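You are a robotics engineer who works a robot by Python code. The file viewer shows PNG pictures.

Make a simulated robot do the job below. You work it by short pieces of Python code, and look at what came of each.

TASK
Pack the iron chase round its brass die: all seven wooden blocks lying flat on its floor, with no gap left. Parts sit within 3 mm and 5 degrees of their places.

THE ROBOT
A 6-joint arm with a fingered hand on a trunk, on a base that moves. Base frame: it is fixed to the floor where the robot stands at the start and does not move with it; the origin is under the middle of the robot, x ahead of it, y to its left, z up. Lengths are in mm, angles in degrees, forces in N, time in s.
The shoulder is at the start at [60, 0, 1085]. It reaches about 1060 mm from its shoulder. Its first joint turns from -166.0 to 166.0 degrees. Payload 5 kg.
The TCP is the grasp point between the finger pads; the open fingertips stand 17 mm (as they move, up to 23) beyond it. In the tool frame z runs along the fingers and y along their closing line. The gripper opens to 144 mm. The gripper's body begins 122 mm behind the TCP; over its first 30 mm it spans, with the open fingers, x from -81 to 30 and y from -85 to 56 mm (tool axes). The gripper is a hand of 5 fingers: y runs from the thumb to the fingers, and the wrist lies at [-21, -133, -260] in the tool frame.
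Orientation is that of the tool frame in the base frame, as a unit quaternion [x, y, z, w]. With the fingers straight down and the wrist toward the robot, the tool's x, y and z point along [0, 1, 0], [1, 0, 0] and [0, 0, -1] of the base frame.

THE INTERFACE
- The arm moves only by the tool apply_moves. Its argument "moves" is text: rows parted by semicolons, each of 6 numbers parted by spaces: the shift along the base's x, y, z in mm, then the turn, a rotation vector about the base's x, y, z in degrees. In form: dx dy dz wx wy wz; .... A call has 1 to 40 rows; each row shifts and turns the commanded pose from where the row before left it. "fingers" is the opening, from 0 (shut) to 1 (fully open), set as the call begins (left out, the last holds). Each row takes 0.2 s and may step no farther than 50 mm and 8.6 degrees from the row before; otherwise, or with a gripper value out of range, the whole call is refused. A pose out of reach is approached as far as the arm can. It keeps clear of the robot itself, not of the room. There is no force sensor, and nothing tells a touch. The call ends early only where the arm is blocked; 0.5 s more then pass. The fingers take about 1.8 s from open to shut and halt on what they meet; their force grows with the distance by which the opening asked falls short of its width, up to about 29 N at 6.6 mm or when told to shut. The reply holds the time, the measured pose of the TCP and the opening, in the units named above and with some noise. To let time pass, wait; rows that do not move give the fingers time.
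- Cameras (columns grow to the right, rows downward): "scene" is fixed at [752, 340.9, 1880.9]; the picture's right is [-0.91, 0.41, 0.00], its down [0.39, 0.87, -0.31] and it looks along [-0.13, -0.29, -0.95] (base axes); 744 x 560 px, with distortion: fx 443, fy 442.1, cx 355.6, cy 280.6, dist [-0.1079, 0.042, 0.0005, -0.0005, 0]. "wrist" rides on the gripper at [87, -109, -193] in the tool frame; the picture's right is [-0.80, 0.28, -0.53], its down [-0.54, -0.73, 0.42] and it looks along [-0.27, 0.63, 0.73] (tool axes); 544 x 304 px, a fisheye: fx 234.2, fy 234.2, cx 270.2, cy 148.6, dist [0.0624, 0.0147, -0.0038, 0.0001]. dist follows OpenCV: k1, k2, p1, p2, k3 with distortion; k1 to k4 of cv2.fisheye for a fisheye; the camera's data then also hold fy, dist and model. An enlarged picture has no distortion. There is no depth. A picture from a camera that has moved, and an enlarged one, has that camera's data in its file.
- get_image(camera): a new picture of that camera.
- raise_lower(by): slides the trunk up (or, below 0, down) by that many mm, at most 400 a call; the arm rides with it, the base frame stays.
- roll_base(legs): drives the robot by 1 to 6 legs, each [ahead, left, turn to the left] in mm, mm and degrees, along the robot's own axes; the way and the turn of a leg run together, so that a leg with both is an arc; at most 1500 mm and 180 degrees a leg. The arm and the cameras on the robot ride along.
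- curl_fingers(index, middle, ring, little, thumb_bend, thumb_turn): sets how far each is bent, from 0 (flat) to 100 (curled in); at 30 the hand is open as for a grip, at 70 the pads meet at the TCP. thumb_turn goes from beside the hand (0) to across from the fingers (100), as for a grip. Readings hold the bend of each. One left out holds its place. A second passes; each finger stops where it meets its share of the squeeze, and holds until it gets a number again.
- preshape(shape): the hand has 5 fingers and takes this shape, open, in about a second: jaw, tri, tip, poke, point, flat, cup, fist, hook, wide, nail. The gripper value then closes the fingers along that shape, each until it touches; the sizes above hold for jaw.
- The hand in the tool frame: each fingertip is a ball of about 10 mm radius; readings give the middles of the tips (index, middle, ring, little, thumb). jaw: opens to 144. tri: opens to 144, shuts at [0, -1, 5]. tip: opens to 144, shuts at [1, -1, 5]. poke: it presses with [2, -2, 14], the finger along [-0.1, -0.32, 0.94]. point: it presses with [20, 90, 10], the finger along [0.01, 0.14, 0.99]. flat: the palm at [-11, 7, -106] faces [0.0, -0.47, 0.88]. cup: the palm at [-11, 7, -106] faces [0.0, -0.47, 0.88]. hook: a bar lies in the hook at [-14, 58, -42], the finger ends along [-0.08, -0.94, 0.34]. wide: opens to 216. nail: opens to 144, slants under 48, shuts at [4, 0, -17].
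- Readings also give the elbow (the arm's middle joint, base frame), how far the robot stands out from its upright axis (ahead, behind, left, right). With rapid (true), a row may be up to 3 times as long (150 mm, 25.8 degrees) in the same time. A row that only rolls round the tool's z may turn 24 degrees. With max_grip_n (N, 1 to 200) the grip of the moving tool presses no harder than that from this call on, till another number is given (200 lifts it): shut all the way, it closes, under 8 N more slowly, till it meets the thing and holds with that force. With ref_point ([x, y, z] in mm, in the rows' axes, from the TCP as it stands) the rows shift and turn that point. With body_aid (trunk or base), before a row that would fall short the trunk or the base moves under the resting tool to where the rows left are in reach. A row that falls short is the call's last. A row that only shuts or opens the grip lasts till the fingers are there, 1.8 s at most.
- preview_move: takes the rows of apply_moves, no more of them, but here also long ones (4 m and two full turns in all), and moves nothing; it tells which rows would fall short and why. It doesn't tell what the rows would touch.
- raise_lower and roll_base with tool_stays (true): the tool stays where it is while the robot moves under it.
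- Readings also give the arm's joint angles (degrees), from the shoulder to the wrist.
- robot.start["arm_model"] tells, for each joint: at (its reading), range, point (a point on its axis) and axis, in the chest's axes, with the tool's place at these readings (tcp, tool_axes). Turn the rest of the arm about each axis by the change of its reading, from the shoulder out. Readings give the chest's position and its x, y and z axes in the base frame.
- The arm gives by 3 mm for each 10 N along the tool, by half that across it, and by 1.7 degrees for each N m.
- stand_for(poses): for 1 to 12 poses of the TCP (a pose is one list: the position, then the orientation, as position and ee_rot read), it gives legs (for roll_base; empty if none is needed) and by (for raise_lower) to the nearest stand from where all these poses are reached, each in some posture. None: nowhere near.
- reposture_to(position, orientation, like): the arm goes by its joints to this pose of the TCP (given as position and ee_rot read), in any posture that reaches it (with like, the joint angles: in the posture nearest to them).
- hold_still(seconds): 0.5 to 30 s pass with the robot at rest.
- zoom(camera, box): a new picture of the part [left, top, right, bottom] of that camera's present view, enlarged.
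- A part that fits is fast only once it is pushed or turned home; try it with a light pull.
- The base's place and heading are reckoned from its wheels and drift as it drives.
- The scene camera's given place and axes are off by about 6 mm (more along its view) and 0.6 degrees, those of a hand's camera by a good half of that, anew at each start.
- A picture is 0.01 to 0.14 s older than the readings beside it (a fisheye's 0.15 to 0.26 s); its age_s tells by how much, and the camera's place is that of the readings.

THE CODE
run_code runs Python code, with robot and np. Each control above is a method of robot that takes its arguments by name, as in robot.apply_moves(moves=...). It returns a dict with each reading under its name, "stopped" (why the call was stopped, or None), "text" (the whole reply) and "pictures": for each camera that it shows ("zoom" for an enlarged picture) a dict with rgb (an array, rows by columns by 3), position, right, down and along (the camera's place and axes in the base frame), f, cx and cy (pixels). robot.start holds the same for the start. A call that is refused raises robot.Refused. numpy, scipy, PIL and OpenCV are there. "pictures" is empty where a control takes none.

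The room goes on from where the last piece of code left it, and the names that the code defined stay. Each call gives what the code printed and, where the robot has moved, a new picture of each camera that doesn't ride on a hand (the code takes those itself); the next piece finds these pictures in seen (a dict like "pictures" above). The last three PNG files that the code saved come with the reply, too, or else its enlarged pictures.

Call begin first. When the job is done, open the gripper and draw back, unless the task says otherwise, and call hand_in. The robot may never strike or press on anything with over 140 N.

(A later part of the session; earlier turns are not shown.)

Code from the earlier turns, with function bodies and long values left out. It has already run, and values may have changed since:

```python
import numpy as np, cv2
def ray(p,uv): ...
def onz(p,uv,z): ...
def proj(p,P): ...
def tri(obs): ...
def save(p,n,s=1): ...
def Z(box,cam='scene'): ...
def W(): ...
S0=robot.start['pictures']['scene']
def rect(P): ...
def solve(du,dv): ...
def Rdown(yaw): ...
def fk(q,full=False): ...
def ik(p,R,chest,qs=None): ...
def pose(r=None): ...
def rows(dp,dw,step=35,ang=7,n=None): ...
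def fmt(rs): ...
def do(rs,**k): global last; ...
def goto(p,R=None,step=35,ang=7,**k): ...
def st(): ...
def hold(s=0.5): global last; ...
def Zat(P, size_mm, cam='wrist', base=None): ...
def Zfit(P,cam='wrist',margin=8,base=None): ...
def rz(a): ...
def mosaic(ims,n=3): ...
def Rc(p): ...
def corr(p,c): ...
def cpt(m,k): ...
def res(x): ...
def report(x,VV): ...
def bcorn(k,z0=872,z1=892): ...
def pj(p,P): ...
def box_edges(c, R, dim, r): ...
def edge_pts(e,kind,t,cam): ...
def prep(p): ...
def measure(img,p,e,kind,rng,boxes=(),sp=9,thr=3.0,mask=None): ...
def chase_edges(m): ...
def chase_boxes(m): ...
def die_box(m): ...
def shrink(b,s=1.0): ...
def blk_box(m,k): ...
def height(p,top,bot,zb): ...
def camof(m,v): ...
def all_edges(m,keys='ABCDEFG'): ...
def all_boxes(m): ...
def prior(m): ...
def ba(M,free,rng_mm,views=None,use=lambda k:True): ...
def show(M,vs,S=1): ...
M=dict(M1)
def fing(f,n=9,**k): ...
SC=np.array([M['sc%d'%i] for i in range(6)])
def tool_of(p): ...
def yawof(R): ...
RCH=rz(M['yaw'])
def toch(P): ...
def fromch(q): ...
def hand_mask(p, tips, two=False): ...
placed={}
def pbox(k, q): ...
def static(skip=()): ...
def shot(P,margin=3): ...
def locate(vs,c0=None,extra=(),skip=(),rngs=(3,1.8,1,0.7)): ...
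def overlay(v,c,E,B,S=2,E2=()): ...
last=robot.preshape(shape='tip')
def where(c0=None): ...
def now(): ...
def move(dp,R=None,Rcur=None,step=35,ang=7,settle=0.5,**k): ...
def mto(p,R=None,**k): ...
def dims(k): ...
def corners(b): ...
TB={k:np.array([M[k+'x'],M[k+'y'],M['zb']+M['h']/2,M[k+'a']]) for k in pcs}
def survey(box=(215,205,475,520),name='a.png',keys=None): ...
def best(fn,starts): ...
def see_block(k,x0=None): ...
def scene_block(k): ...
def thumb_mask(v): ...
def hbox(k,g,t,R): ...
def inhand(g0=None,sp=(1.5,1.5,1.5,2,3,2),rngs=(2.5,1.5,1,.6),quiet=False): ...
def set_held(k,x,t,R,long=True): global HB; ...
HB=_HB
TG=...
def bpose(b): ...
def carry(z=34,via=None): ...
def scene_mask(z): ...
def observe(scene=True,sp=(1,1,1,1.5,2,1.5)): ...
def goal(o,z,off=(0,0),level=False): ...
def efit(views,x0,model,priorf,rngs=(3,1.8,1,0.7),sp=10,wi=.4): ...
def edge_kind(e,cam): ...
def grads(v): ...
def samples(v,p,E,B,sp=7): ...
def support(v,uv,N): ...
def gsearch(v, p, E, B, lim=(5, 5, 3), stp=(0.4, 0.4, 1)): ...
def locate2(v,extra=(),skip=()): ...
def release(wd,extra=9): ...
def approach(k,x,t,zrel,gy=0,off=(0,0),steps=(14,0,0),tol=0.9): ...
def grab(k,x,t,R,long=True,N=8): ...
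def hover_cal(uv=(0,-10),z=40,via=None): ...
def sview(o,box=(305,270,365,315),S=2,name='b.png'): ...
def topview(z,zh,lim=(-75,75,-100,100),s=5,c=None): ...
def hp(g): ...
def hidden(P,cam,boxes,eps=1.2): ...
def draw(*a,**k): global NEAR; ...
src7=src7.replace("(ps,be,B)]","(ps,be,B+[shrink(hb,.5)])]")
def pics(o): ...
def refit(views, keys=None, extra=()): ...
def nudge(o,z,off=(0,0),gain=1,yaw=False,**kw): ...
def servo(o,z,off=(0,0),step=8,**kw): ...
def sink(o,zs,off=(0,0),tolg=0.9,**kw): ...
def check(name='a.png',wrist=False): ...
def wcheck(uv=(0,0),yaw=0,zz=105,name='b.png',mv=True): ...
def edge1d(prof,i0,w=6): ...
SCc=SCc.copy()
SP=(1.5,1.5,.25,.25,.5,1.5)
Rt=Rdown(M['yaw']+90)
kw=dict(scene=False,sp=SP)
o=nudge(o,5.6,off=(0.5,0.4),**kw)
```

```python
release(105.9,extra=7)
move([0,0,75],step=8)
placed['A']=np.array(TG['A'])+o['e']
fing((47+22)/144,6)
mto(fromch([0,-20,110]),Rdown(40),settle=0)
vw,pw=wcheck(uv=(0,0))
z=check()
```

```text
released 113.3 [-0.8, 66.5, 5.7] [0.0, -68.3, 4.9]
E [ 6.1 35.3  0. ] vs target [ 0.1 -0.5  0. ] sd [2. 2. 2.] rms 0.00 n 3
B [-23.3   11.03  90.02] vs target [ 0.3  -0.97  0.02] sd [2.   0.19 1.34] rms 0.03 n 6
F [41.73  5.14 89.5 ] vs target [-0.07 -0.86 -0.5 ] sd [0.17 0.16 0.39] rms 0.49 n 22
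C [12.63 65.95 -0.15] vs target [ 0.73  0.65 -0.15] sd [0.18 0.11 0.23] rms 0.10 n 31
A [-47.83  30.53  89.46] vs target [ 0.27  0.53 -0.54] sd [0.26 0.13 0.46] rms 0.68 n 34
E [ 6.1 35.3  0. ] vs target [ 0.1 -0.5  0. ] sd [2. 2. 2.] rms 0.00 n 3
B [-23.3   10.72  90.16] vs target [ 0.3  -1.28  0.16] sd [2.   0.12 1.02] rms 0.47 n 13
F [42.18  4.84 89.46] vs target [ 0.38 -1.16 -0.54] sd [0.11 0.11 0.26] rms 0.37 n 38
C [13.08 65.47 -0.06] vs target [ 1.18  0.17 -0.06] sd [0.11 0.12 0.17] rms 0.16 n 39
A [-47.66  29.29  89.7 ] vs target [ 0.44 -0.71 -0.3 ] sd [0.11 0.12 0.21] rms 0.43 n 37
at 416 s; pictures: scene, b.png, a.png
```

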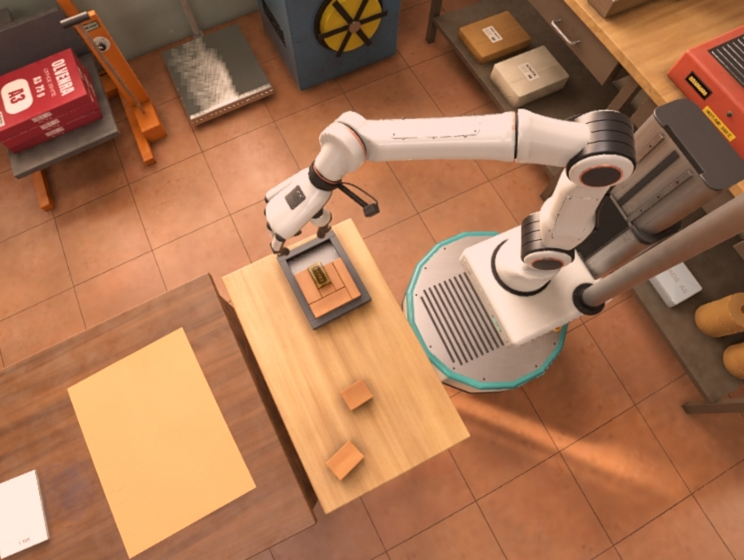

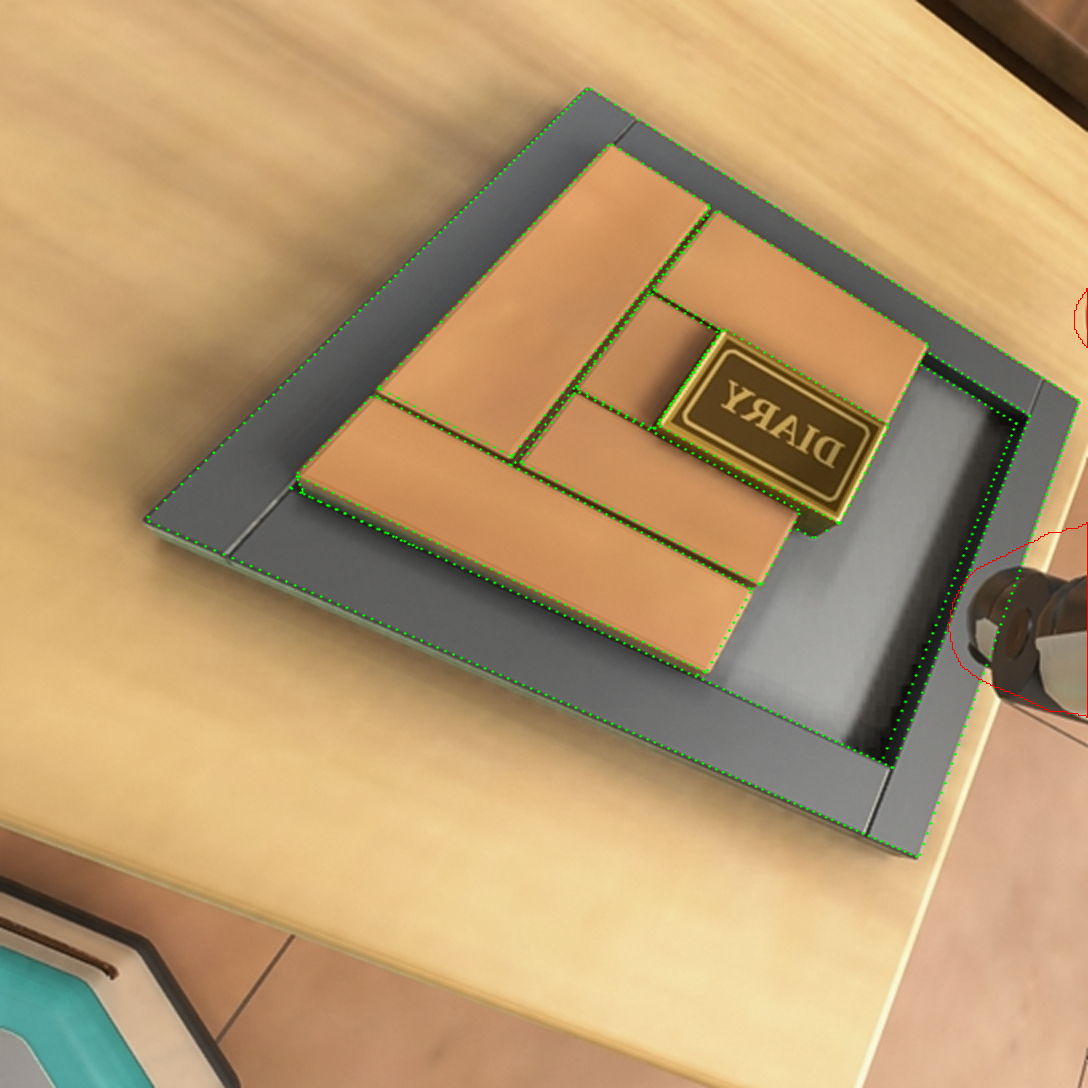

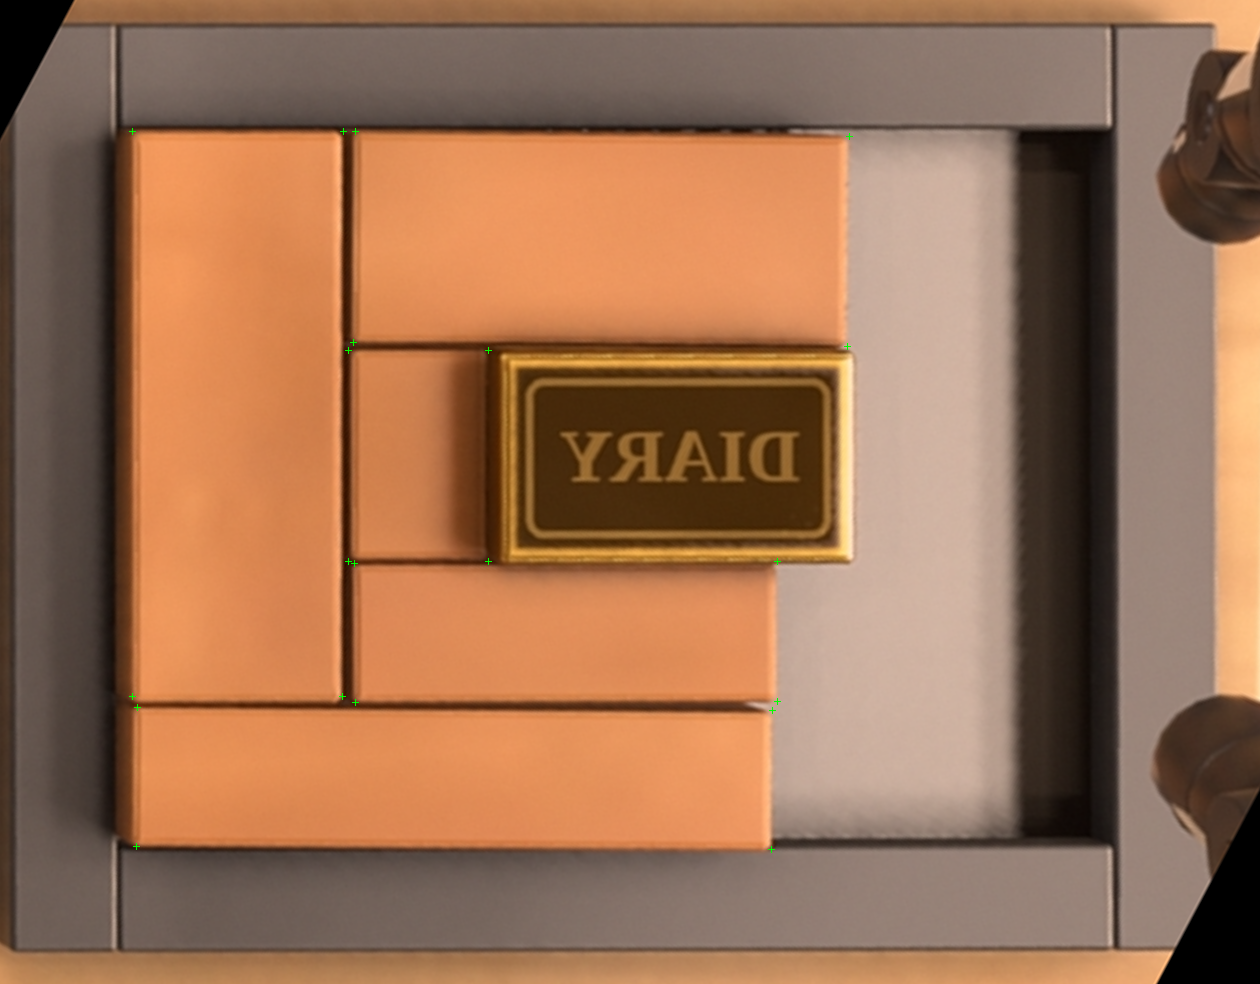

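```python
placed.update(A=np.array([-47.75,29.6,89.7]),B=np.array([-23.3,10.9,90.05]),C=np.array([12.8,65.7,-.1]),F=np.array([41.95,4.95,89.5]))
M['Cl']=94.5
TG['D']=(-35.95,-53.3,90)
mto([730,150,985],Rdown(55),settle=0)
mto(TB['D'][:3]+[0,0,60],Rdown(TB['D'][3]+90));st()
x,t,R,v=see_block('D')
x,t,R,v=approach('D',x,t,12,gy=90,steps=(30,15,4,0,0))
grab('D',x,t,R,long=False)
```

```text
pos [739.8 285.4 928.7] yaw 97.80 z [-0.0021, 0.0019, -1.0] w 68.3 q [0.0, 24.4, 0.0, 80.0, 6.4, 100.0, -135.5]
block D [736.02 285.04 867.27   7.67] sd [0.11 0.19 0.37 0.18] rms 0.31 n 146 | in tool [ 2.58  2.15 61.39] dyaw 0.09
block D [736.3  286.   867.52   7.53] sd [0.12 0.18 0.35 0.19] rms 0.34 n 137 | in tool [-0.8   1.3  42.11] dyaw -0.05
block D [736.15 285.58 869.33   7.77] sd [0.1  0.18 0.3  0.18] rms 0.17 n 135 | in tool [ 0.19 -1.74 24.66] dyaw 0.05
block D [737.11 285.13 870.68   7.69] sd [0.1  0.18 0.29 0.18] rms 0.21 n 137 | in tool [-0.11 -0.59 15.27] dyaw 0.08
block D [736.68 285.98 869.18   7.6 ] sd [0.1  0.18 0.29 0.18] rms 0.15 n 136 | in tool [-0.49 -0.58 12.48] dyaw 0.05
held [-0.49 -0.58 12.48  0.13 -0.32 -0.05]
width 43.7 [-0.1, 30.5, 5.8] [0.0, -33.6, 4.4]
inhand [ 0.05 -2.24 11.39  0.37  0.22  0.78] sd [0.15 0.23 0.38 0.42 0.38 0.19] rms 0.49 n 150 w 43.7
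inhand [-0.41 -1.65 11.81  0.1  -0.35  0.09] sd [0.14 0.21 0.35 0.41 0.39 0.18] rms 0.22 n 144 w 43.7
at 431 s; pictures: scene, a.png
```

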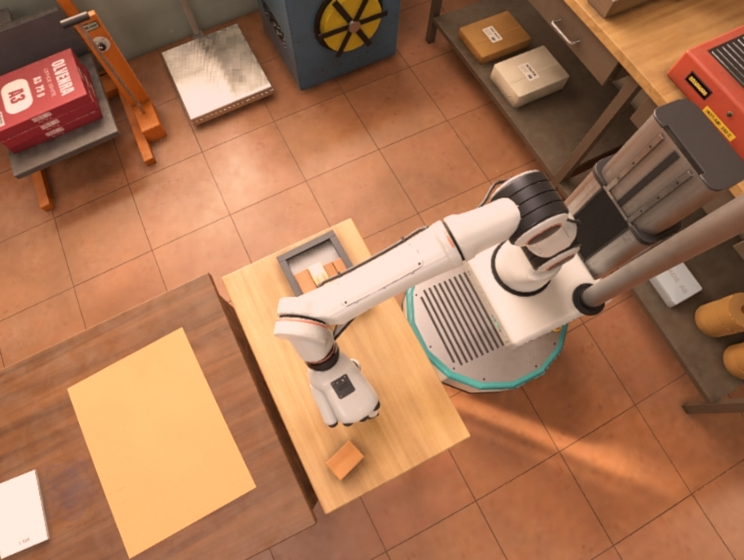

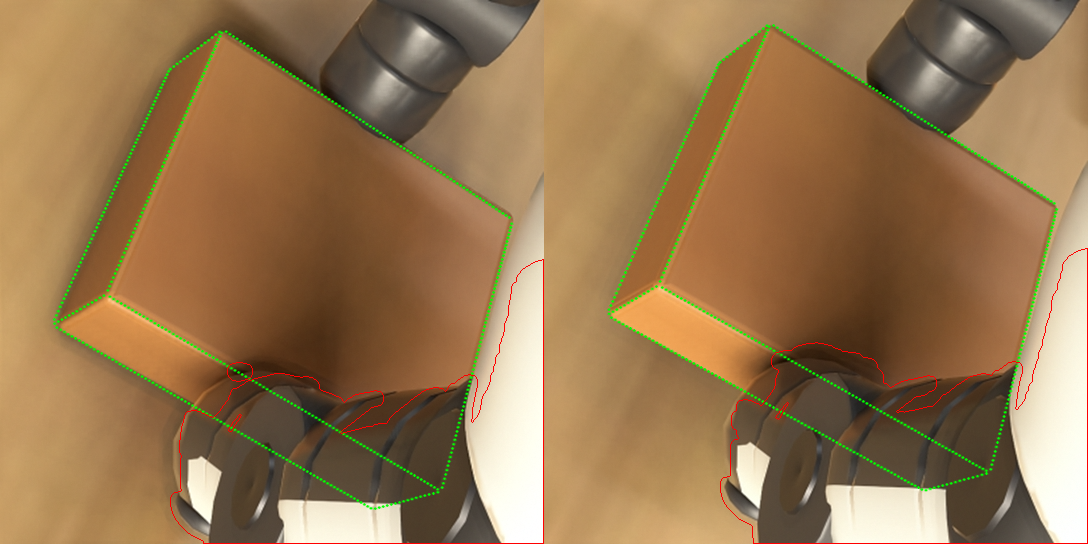

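```python
t,R=now();move([0,0,965-t[2]],step=15,settle=0)
Rt=Rdown(M['yaw']);P=fromch([-39,-57,0]);P[2]=965;mto(P,Rt,step=25,ang=6)
mto(fromch([-39,-57,38+9])-Rt@HB['g'][:3],Rt,step=12,settle=2)
o=observe(sp=(1.5,1.5,.6,.5,1.5,1.5))
HB['anchor']=HB['g'].copy();SP=(1.5,1.5,.3,.3,1.2,1.5);kw=dict(scene=True,sp=SP)
o=servo(o,28,off=(-2.5,-3),**kw);pics(o)
```

```text
D err u -3.80 v -4.67 yaw 0.74 | bottom 39.2 (low 38.7) tilt [ 0.35 -0.71] | tcp z 59.3 g [-0.57 -1.9  11.09  0.45  0.59 -0.58] dg [ 0.11 -0.34 -0.56] rms 0.35 n 224 sup 0.73
D err u -3.69 v -2.82 yaw -0.37 | bottom 28.0 (low 27.7) tilt [ 0.59 -0.19] | tcp z 47.8 g [-0.51 -2.05 10.79  0.48 -0.02 -0.33] dg [-0.05 -0.08 -0.14] rms 0.35 n 221 sup 0.71
at 443 s; pictures: scene, a.png, c.png, b.png
```

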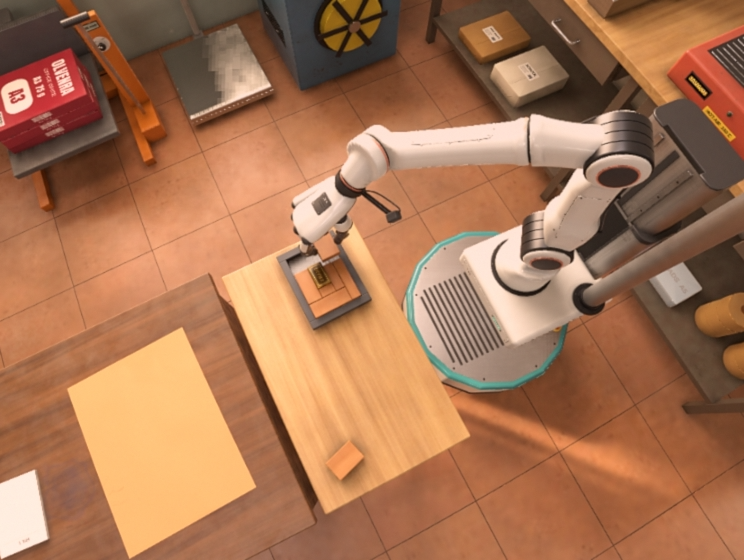

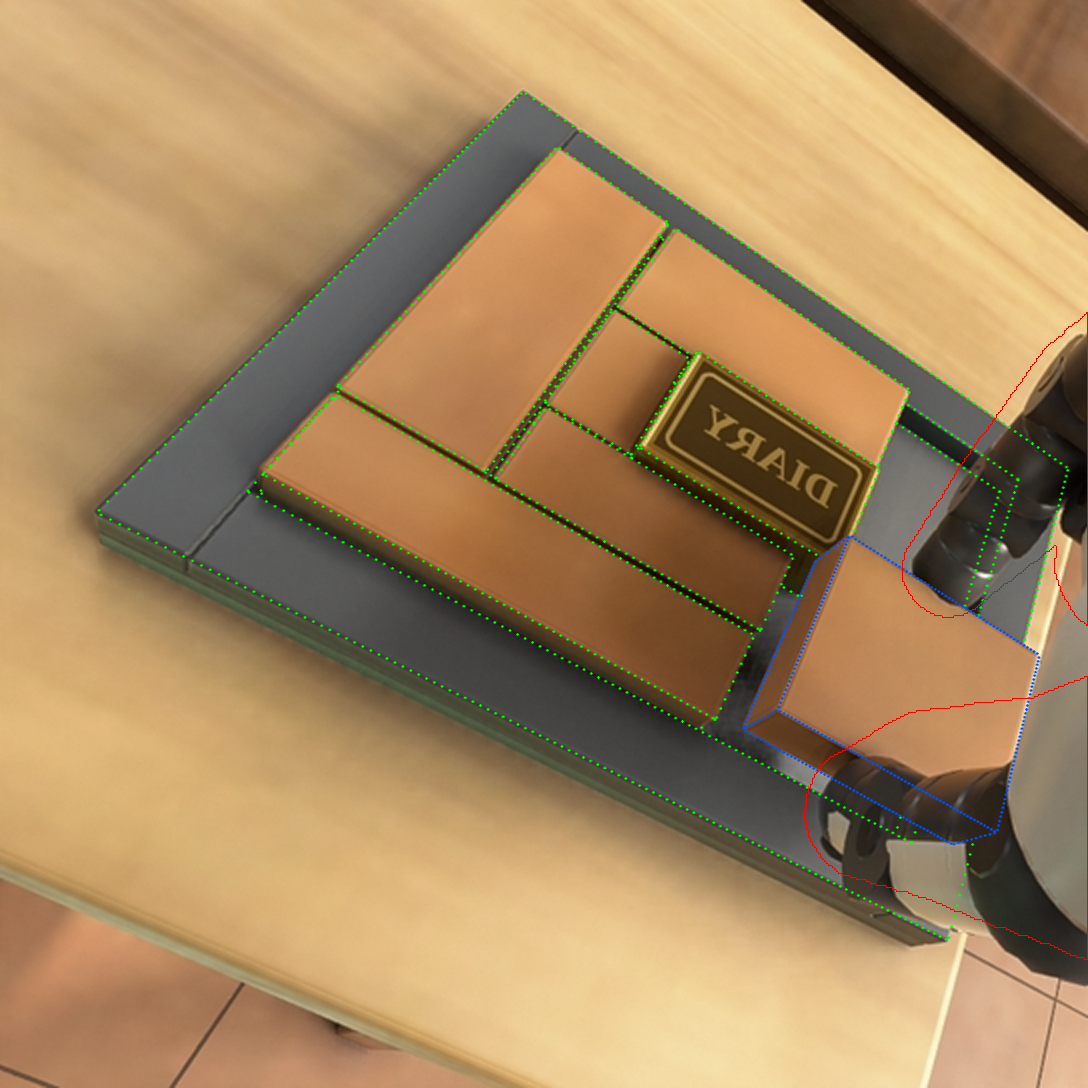

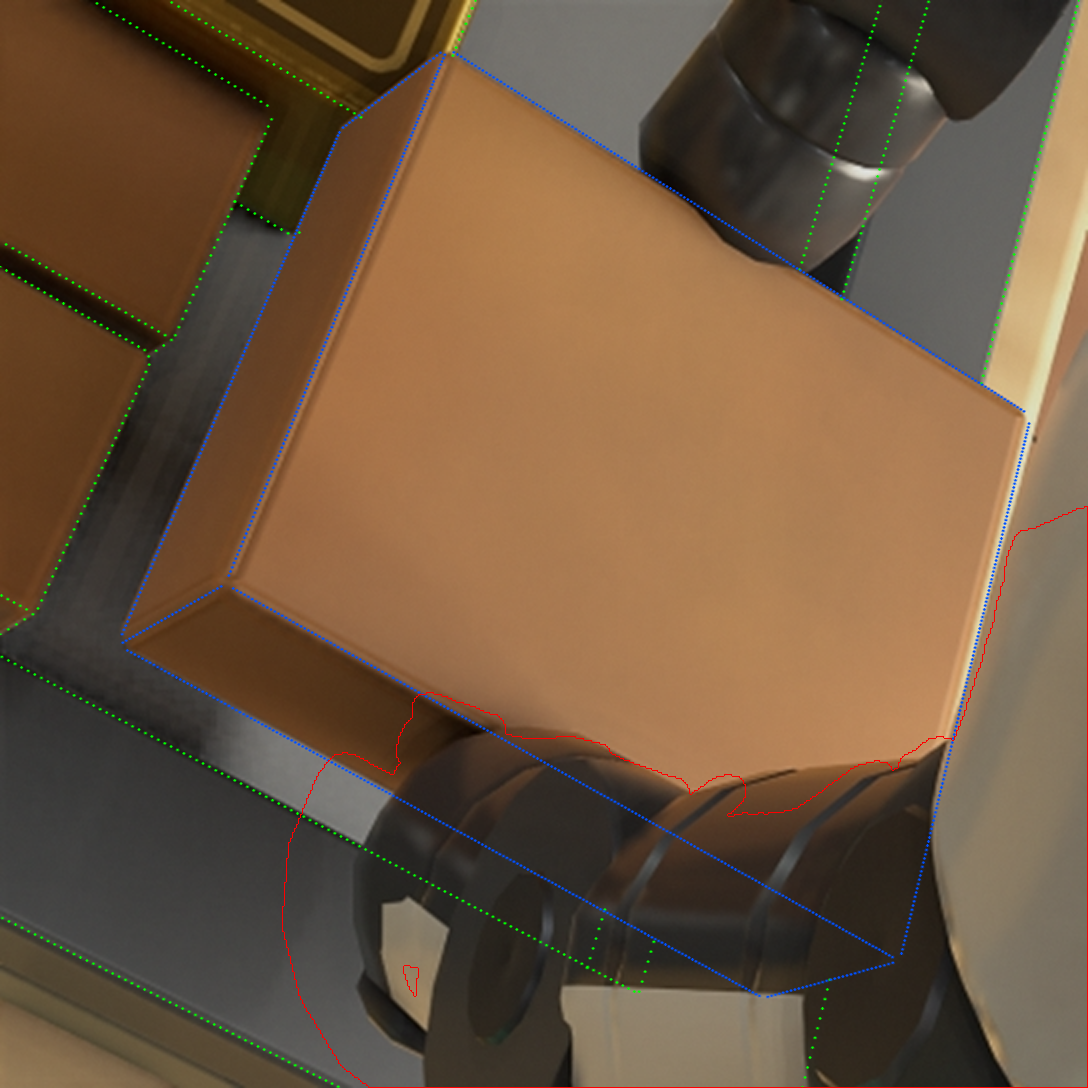

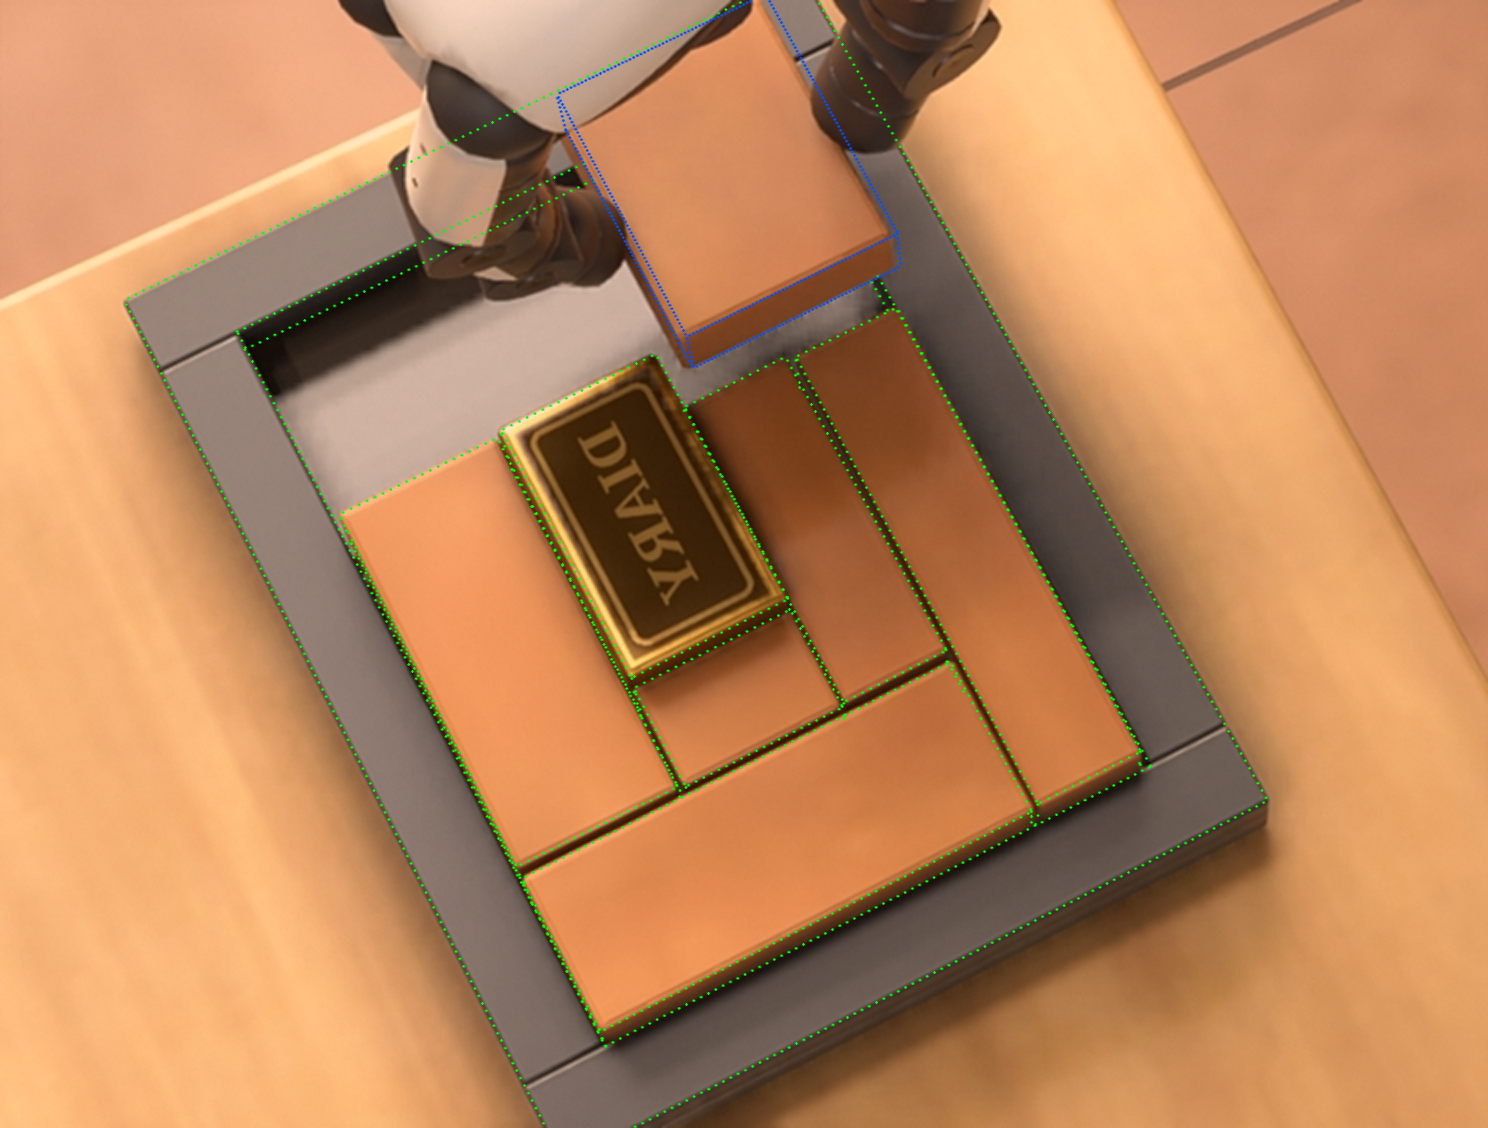

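```python
def scene_only(o,box=None,name='b.png'):
    c,Rb,d=o['hb'];E,B=static()
    if box is None:
        u=proj(S0,c+[-13,0,0])[0];box=(u[0]-50,u[1]-38,u[0]+50,u[1]+38)
    z=Z(box);z['cam']='scene';z['mask']=scene_mask(z);ps=corr(z,SC+SCc)
    bx=lambda x:(c+RCH@[x[0],x[1],0],rz(x[2])@Rb,d)
    out=[]
    for s0 in((0,0,0),(1,0,0),(-1,0,0)):
        r_=efit([z],np.array(s0,float),lambda x:[(ps,box_edges(*bx(x),.9),B+[shrink(bx(x),.5)])],lambda x:x/3,rngs=(1.2,.9,.7))
        P,N=samples(z,ps,box_edges(*bx(r_[0]),.9),B+[shrink(bx(r_[0]),.5)]);out.append((support(z,pj(ps,P),N),r_))
    s_,r_=max(out,key=lambda a:a[0]);print('scene-only shift',r_[0],'sd',r_[1],'rms %.2f n %d sup %.2f'%(r_[2],r_[3],s_),[np.round(a[1][0],2).tolist() for a in out])
    z2=dict(z);del z2['mask'];save(overlay(z2,SCc,E,B,E2=box_edges(*bx(r_[0]),.9)),name);return r_[0]
d_=scene_only(o)
o2=observe(scene=False,sp=(1.5,1.5,1.5,.5,1.2,1.5))
```

```text
scene-only shift [ 1.83 -0.13  0.14] sd [0.07 0.1  0.19] rms 0.28 n 69 sup 0.68 [[-0.09, -0.13, 0.02], [1.83, -0.13, 0.14], [-0.11, -0.13, 0.01]]
D err u -3.83 v -2.57 yaw -0.70 | bottom 28.3 (low 27.9) tilt [0.38 0.31] | tcp z 47.9 g [-0.34 -2.14 10.6   0.3  -0.43 -0.03] dg [0. 0. 0.] rms 0.35 n 220 sup 0.72
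at 443 s; pictures: b.png
```

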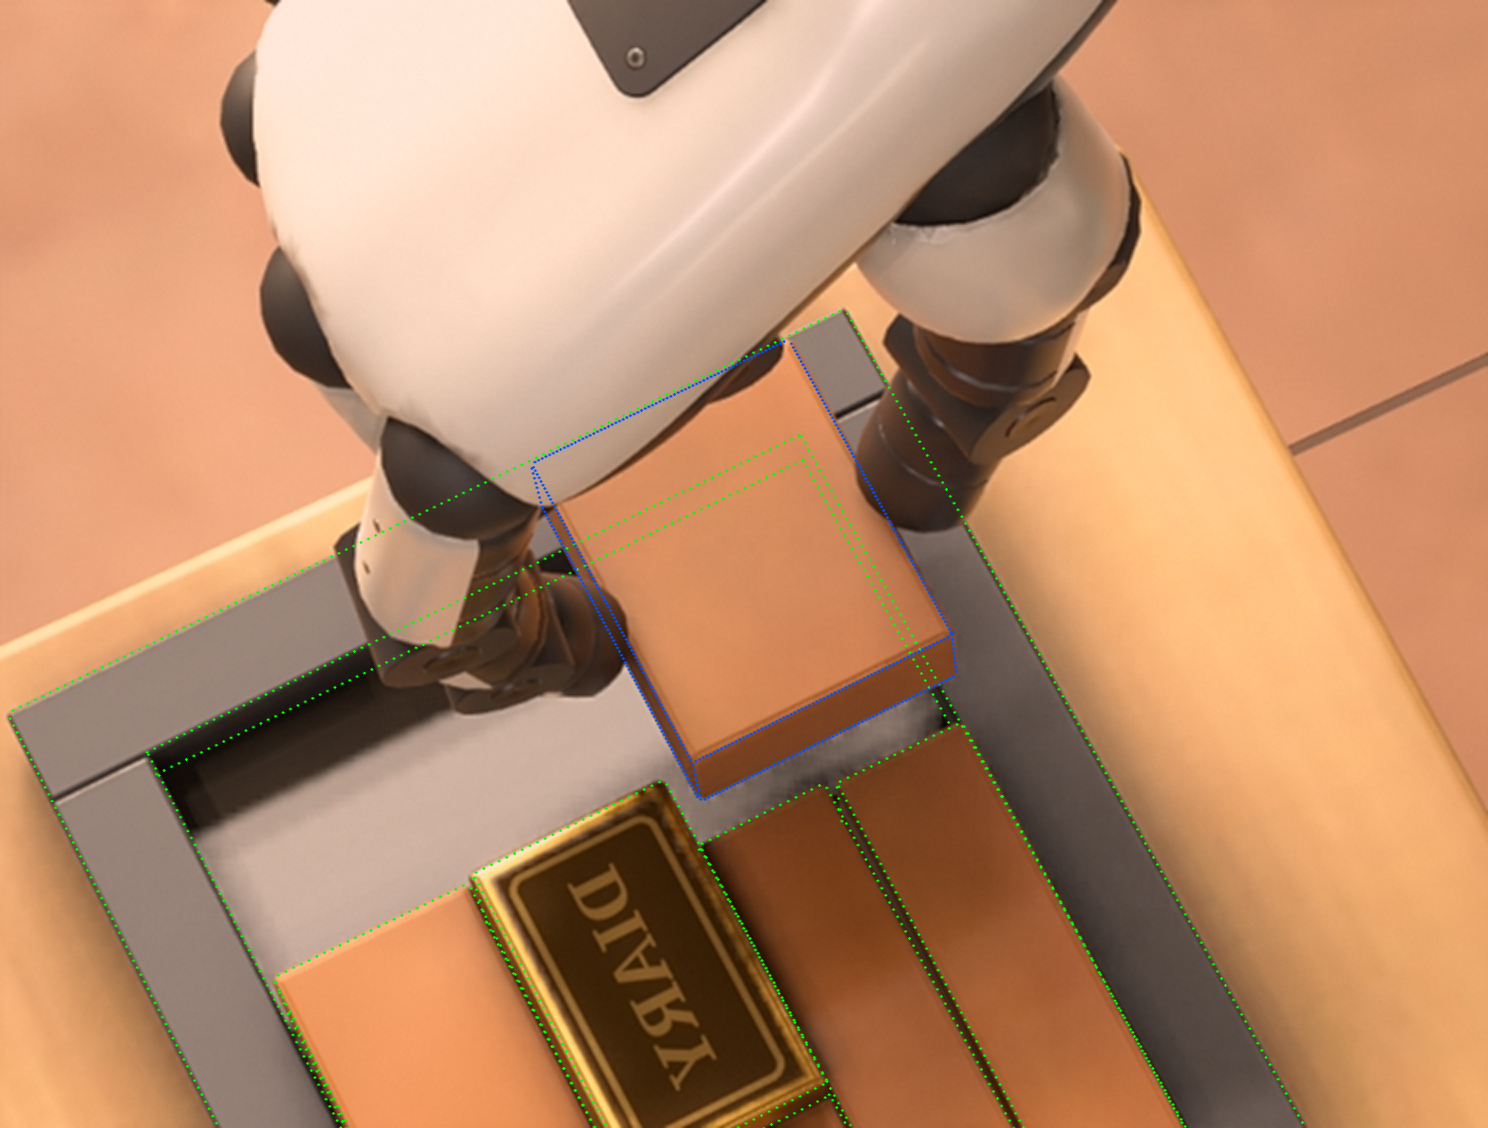

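```python
src7b=src7.replace("z=Z([266,232,390,326]);z['cam']='scene';z['mask']","z=Z(SBOX);z['cam']='scene';z['mask']").replace("rngs=(1.2,.9,.7))\n        c,g","rngs=(1.6,1.2,.9,.7))\n        c,g");exec(src7b)
def pics(o):
    save(o['ov'],'a.png');save(o['bov'],'c.png')
    if 'sov' in o: save(o['sov'],'b.png')
SBOX=[268,212,372,291]
HB['anchor']=np.array([-1.2,-1.1,12.7,0.1,0,0])
o=observe(sp=(1.5,1.5,.2,.3,1.2,1.5));print(o['c']);d_=scene_only(o)
HB['anchor']=HB['g'].copy()
o=observe(sp=(1.5,1.5,.6,.3,1.2,1.5));print(o['c']);d_=scene_only(o);pics(o)
```

```text
D err u -2.28 v -3.63 yaw 0.04 | bottom 25.8 (low 25.6) tilt [0.01 0.21] | tcp z 47.6 g [-1.23 -0.82 12.82 -0.08 -0.43 -0.71] dg [-0.3   0.31  0.35] rms 0.35 n 221 sup 0.71
[ 1.45  0.67  1.26  0.09 -0.19  0.02]
scene-only shift [ 0.12 -0.14 -0.16] sd [0.07 0.1  0.19] rms 0.29 n 67 sup 0.67 [[0.14, -0.15, -0.18], [0.14, -0.15, -0.18], [0.12, -0.14, -0.16]]
D err u -2.27 v -3.67 yaw 0.04 | bottom 25.7 (low 25.5) tilt [-0.12  0.26] | tcp z 47.7 g [-1.28 -0.76 12.92 -0.22 -0.48 -0.71] dg [-0.62  0.86  1.41] rms 0.35 n 221 sup 0.71
[ 1.47  0.66  1.22  0.08 -0.19  0.02]
scene-only shift [ 0.12 -0.13 -0.17] sd [0.07 0.1  0.19] rms 0.27 n 68 sup 0.67 [[0.12, -0.14, -0.16], [0.12, -0.14, -0.17], [0.12, -0.13, -0.17]]
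at 443 s; pictures: a.png, c.png, b.png
```

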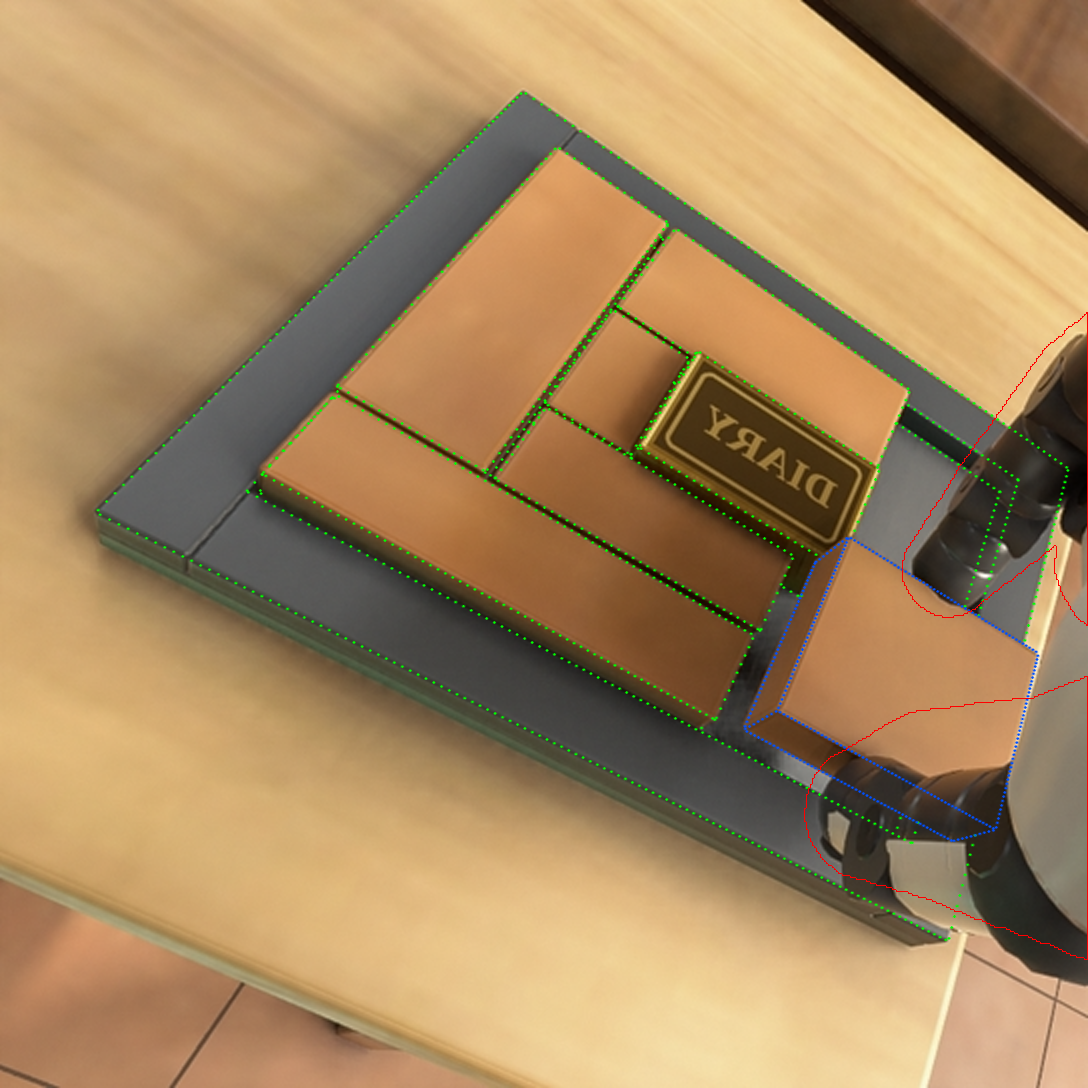

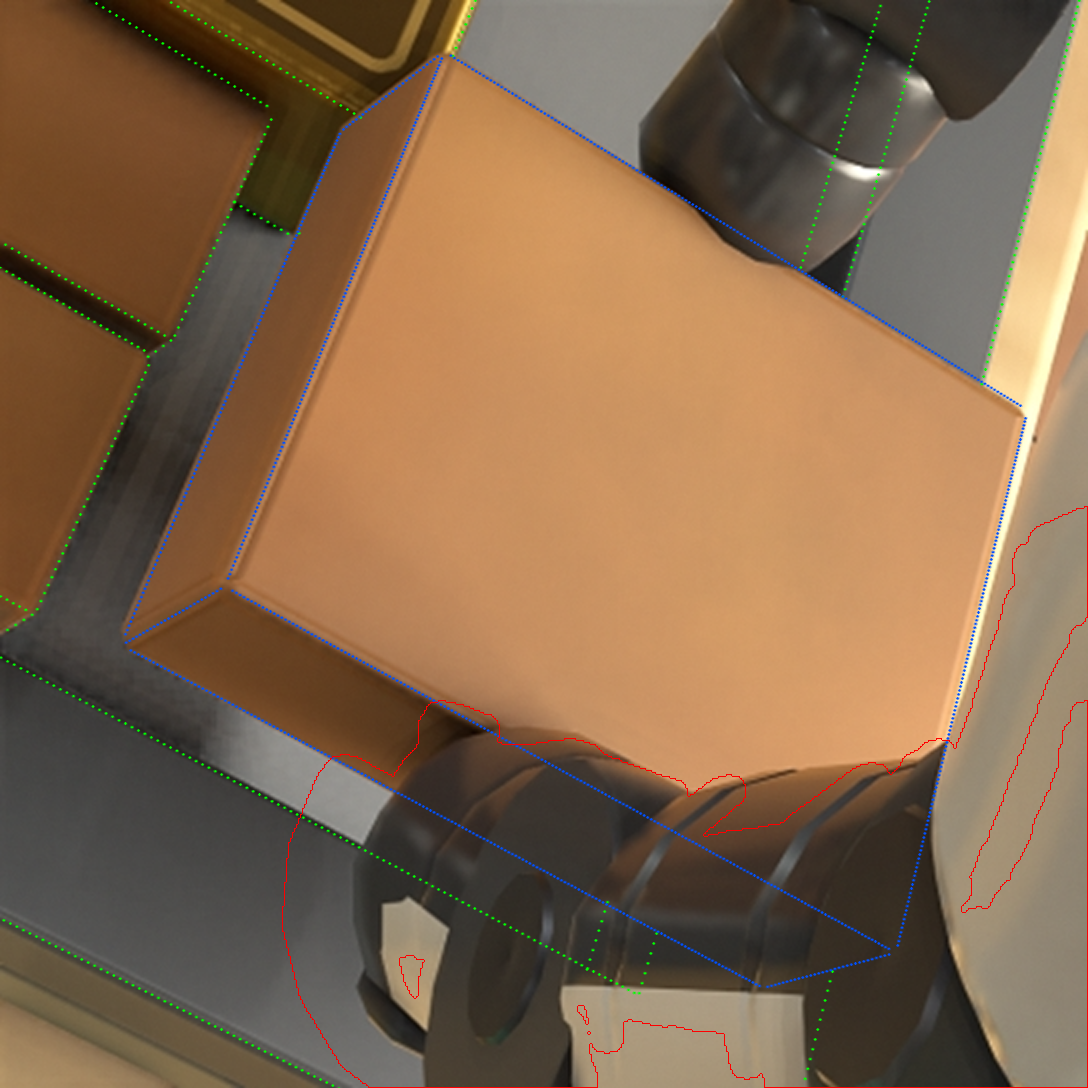

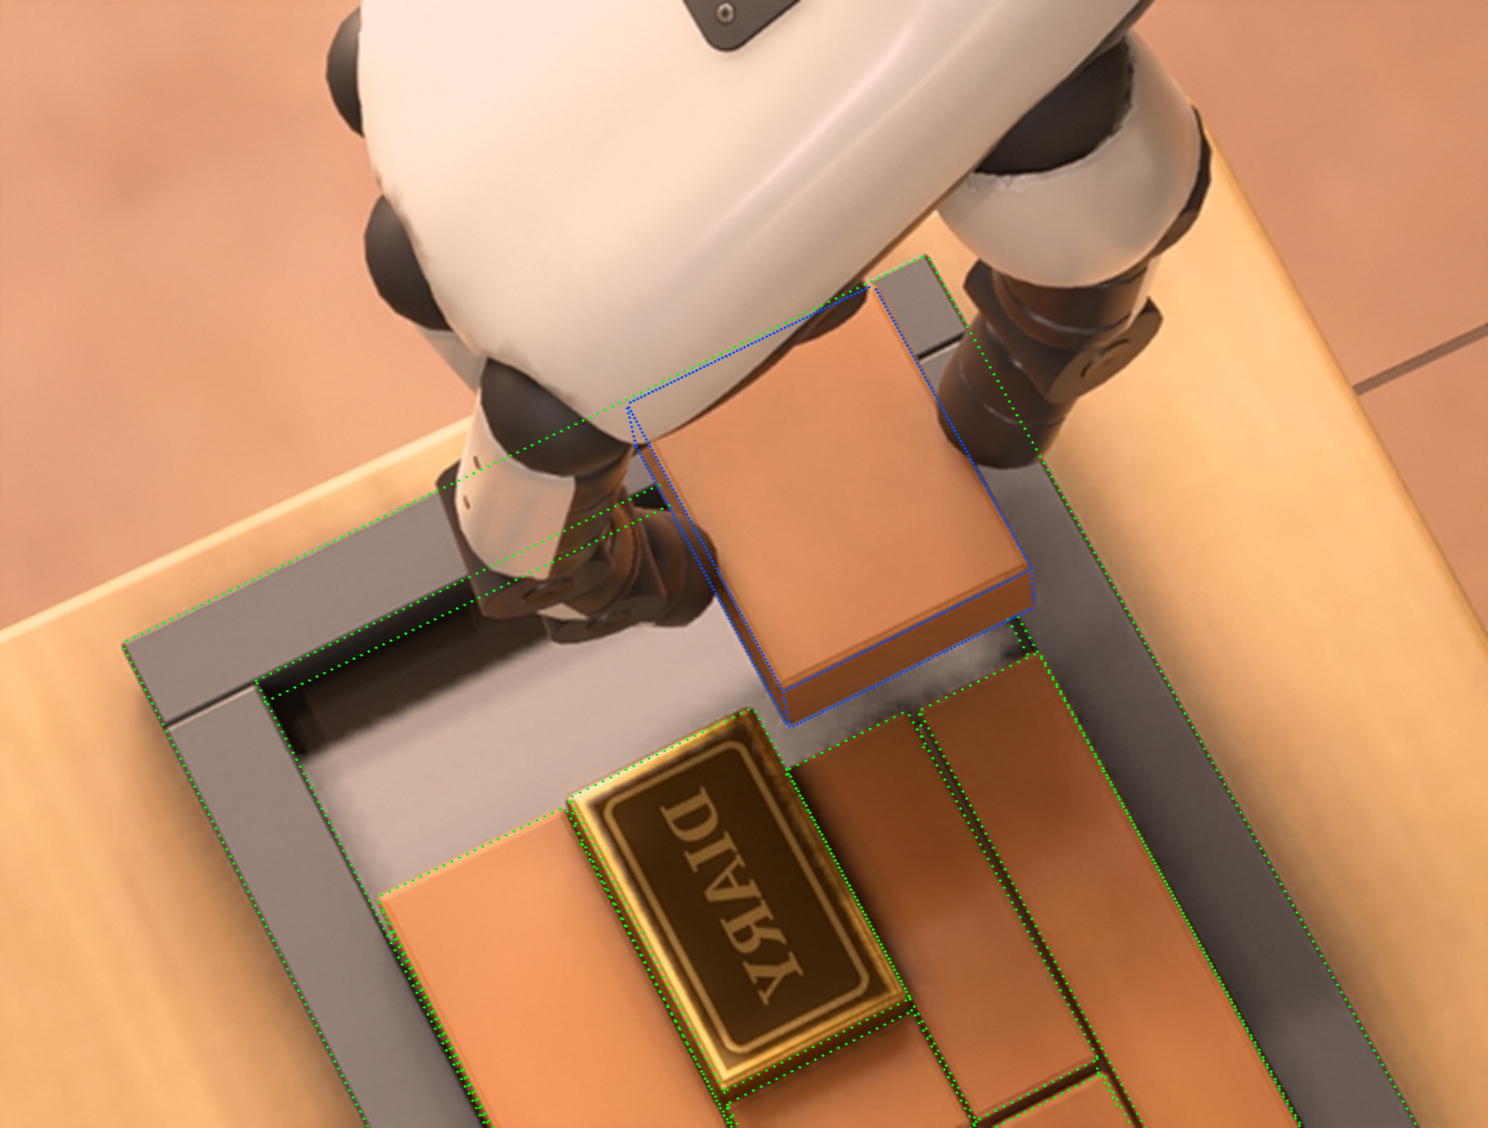

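```python
HB['anchor']=np.array([-1.2,-0.85,12.75,0,-0.4,-0.7]);SP=(1.5,1.5,.15,.3,1.2,1.5);kw=dict(scene=True,sp=SP)
o=nudge(o,19.5,off=(-2.3,-3),**kw)
o=nudge(o,14,off=(-2.2,-2.8),**kw)
o=nudge(o,13.5,off=(-.7,-1),yaw=abs(o['e'][2])>.4,**kw)
o=nudge(o,13.3,off=(0,.6),yaw=abs(o['e'][2])>.4,**kw)
d_=scene_only(o);pics(o)
```

```text
D err u -1.54 v -2.77 yaw 0.05 | bottom 20.3 (low 20.1) tilt [-0.06  0.28] | tcp z 42.1 g [-1.11 -0.94 12.71 -0.1  -0.5  -0.62] dg [-0.14  0.09  0.08] rms 0.38 n 217 sup 0.70
D err u -2.90 v -1.94 yaw -0.09 | bottom 14.2 (low 13.8) tilt [-0.17  0.53] | tcp z 36.0 g [-1.03 -0.93 12.75 -0.23 -0.72 -0.43] dg [-0.06  0.12  0.14] rms 0.42 n 203 sup 0.73
D err u -0.00 v -1.71 yaw -0.14 | bottom 13.1 (low 12.8) tilt [-0.21  0.54] | tcp z 35.0 g [-1.1  -0.76 12.84 -0.19 -0.71 -0.41] dg [-0.16  0.22  0.2 ] rms 0.42 n 204 sup 0.72
D err u -0.77 v 0.07 yaw -0.13 | bottom 13.1 (low 12.9) tilt [-0.19  0.06] | tcp z 34.9 g [-1.34 -0.81 12.82 -0.09 -0.18 -0.59] dg [-0.38  0.15  0.19] rms 0.40 n 203 sup 0.72
scene-only shift [-0.03 -0.25  0.01] sd [0.07 0.26 0.23] rms 0.33 n 49 sup 0.70 [[-0.03, -0.25, 0.01], [-0.03, -0.25, 0.01], [-0.03, -0.25, 0.01]]
at 452 s; pictures: scene, a.png, c.png, b.png
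```

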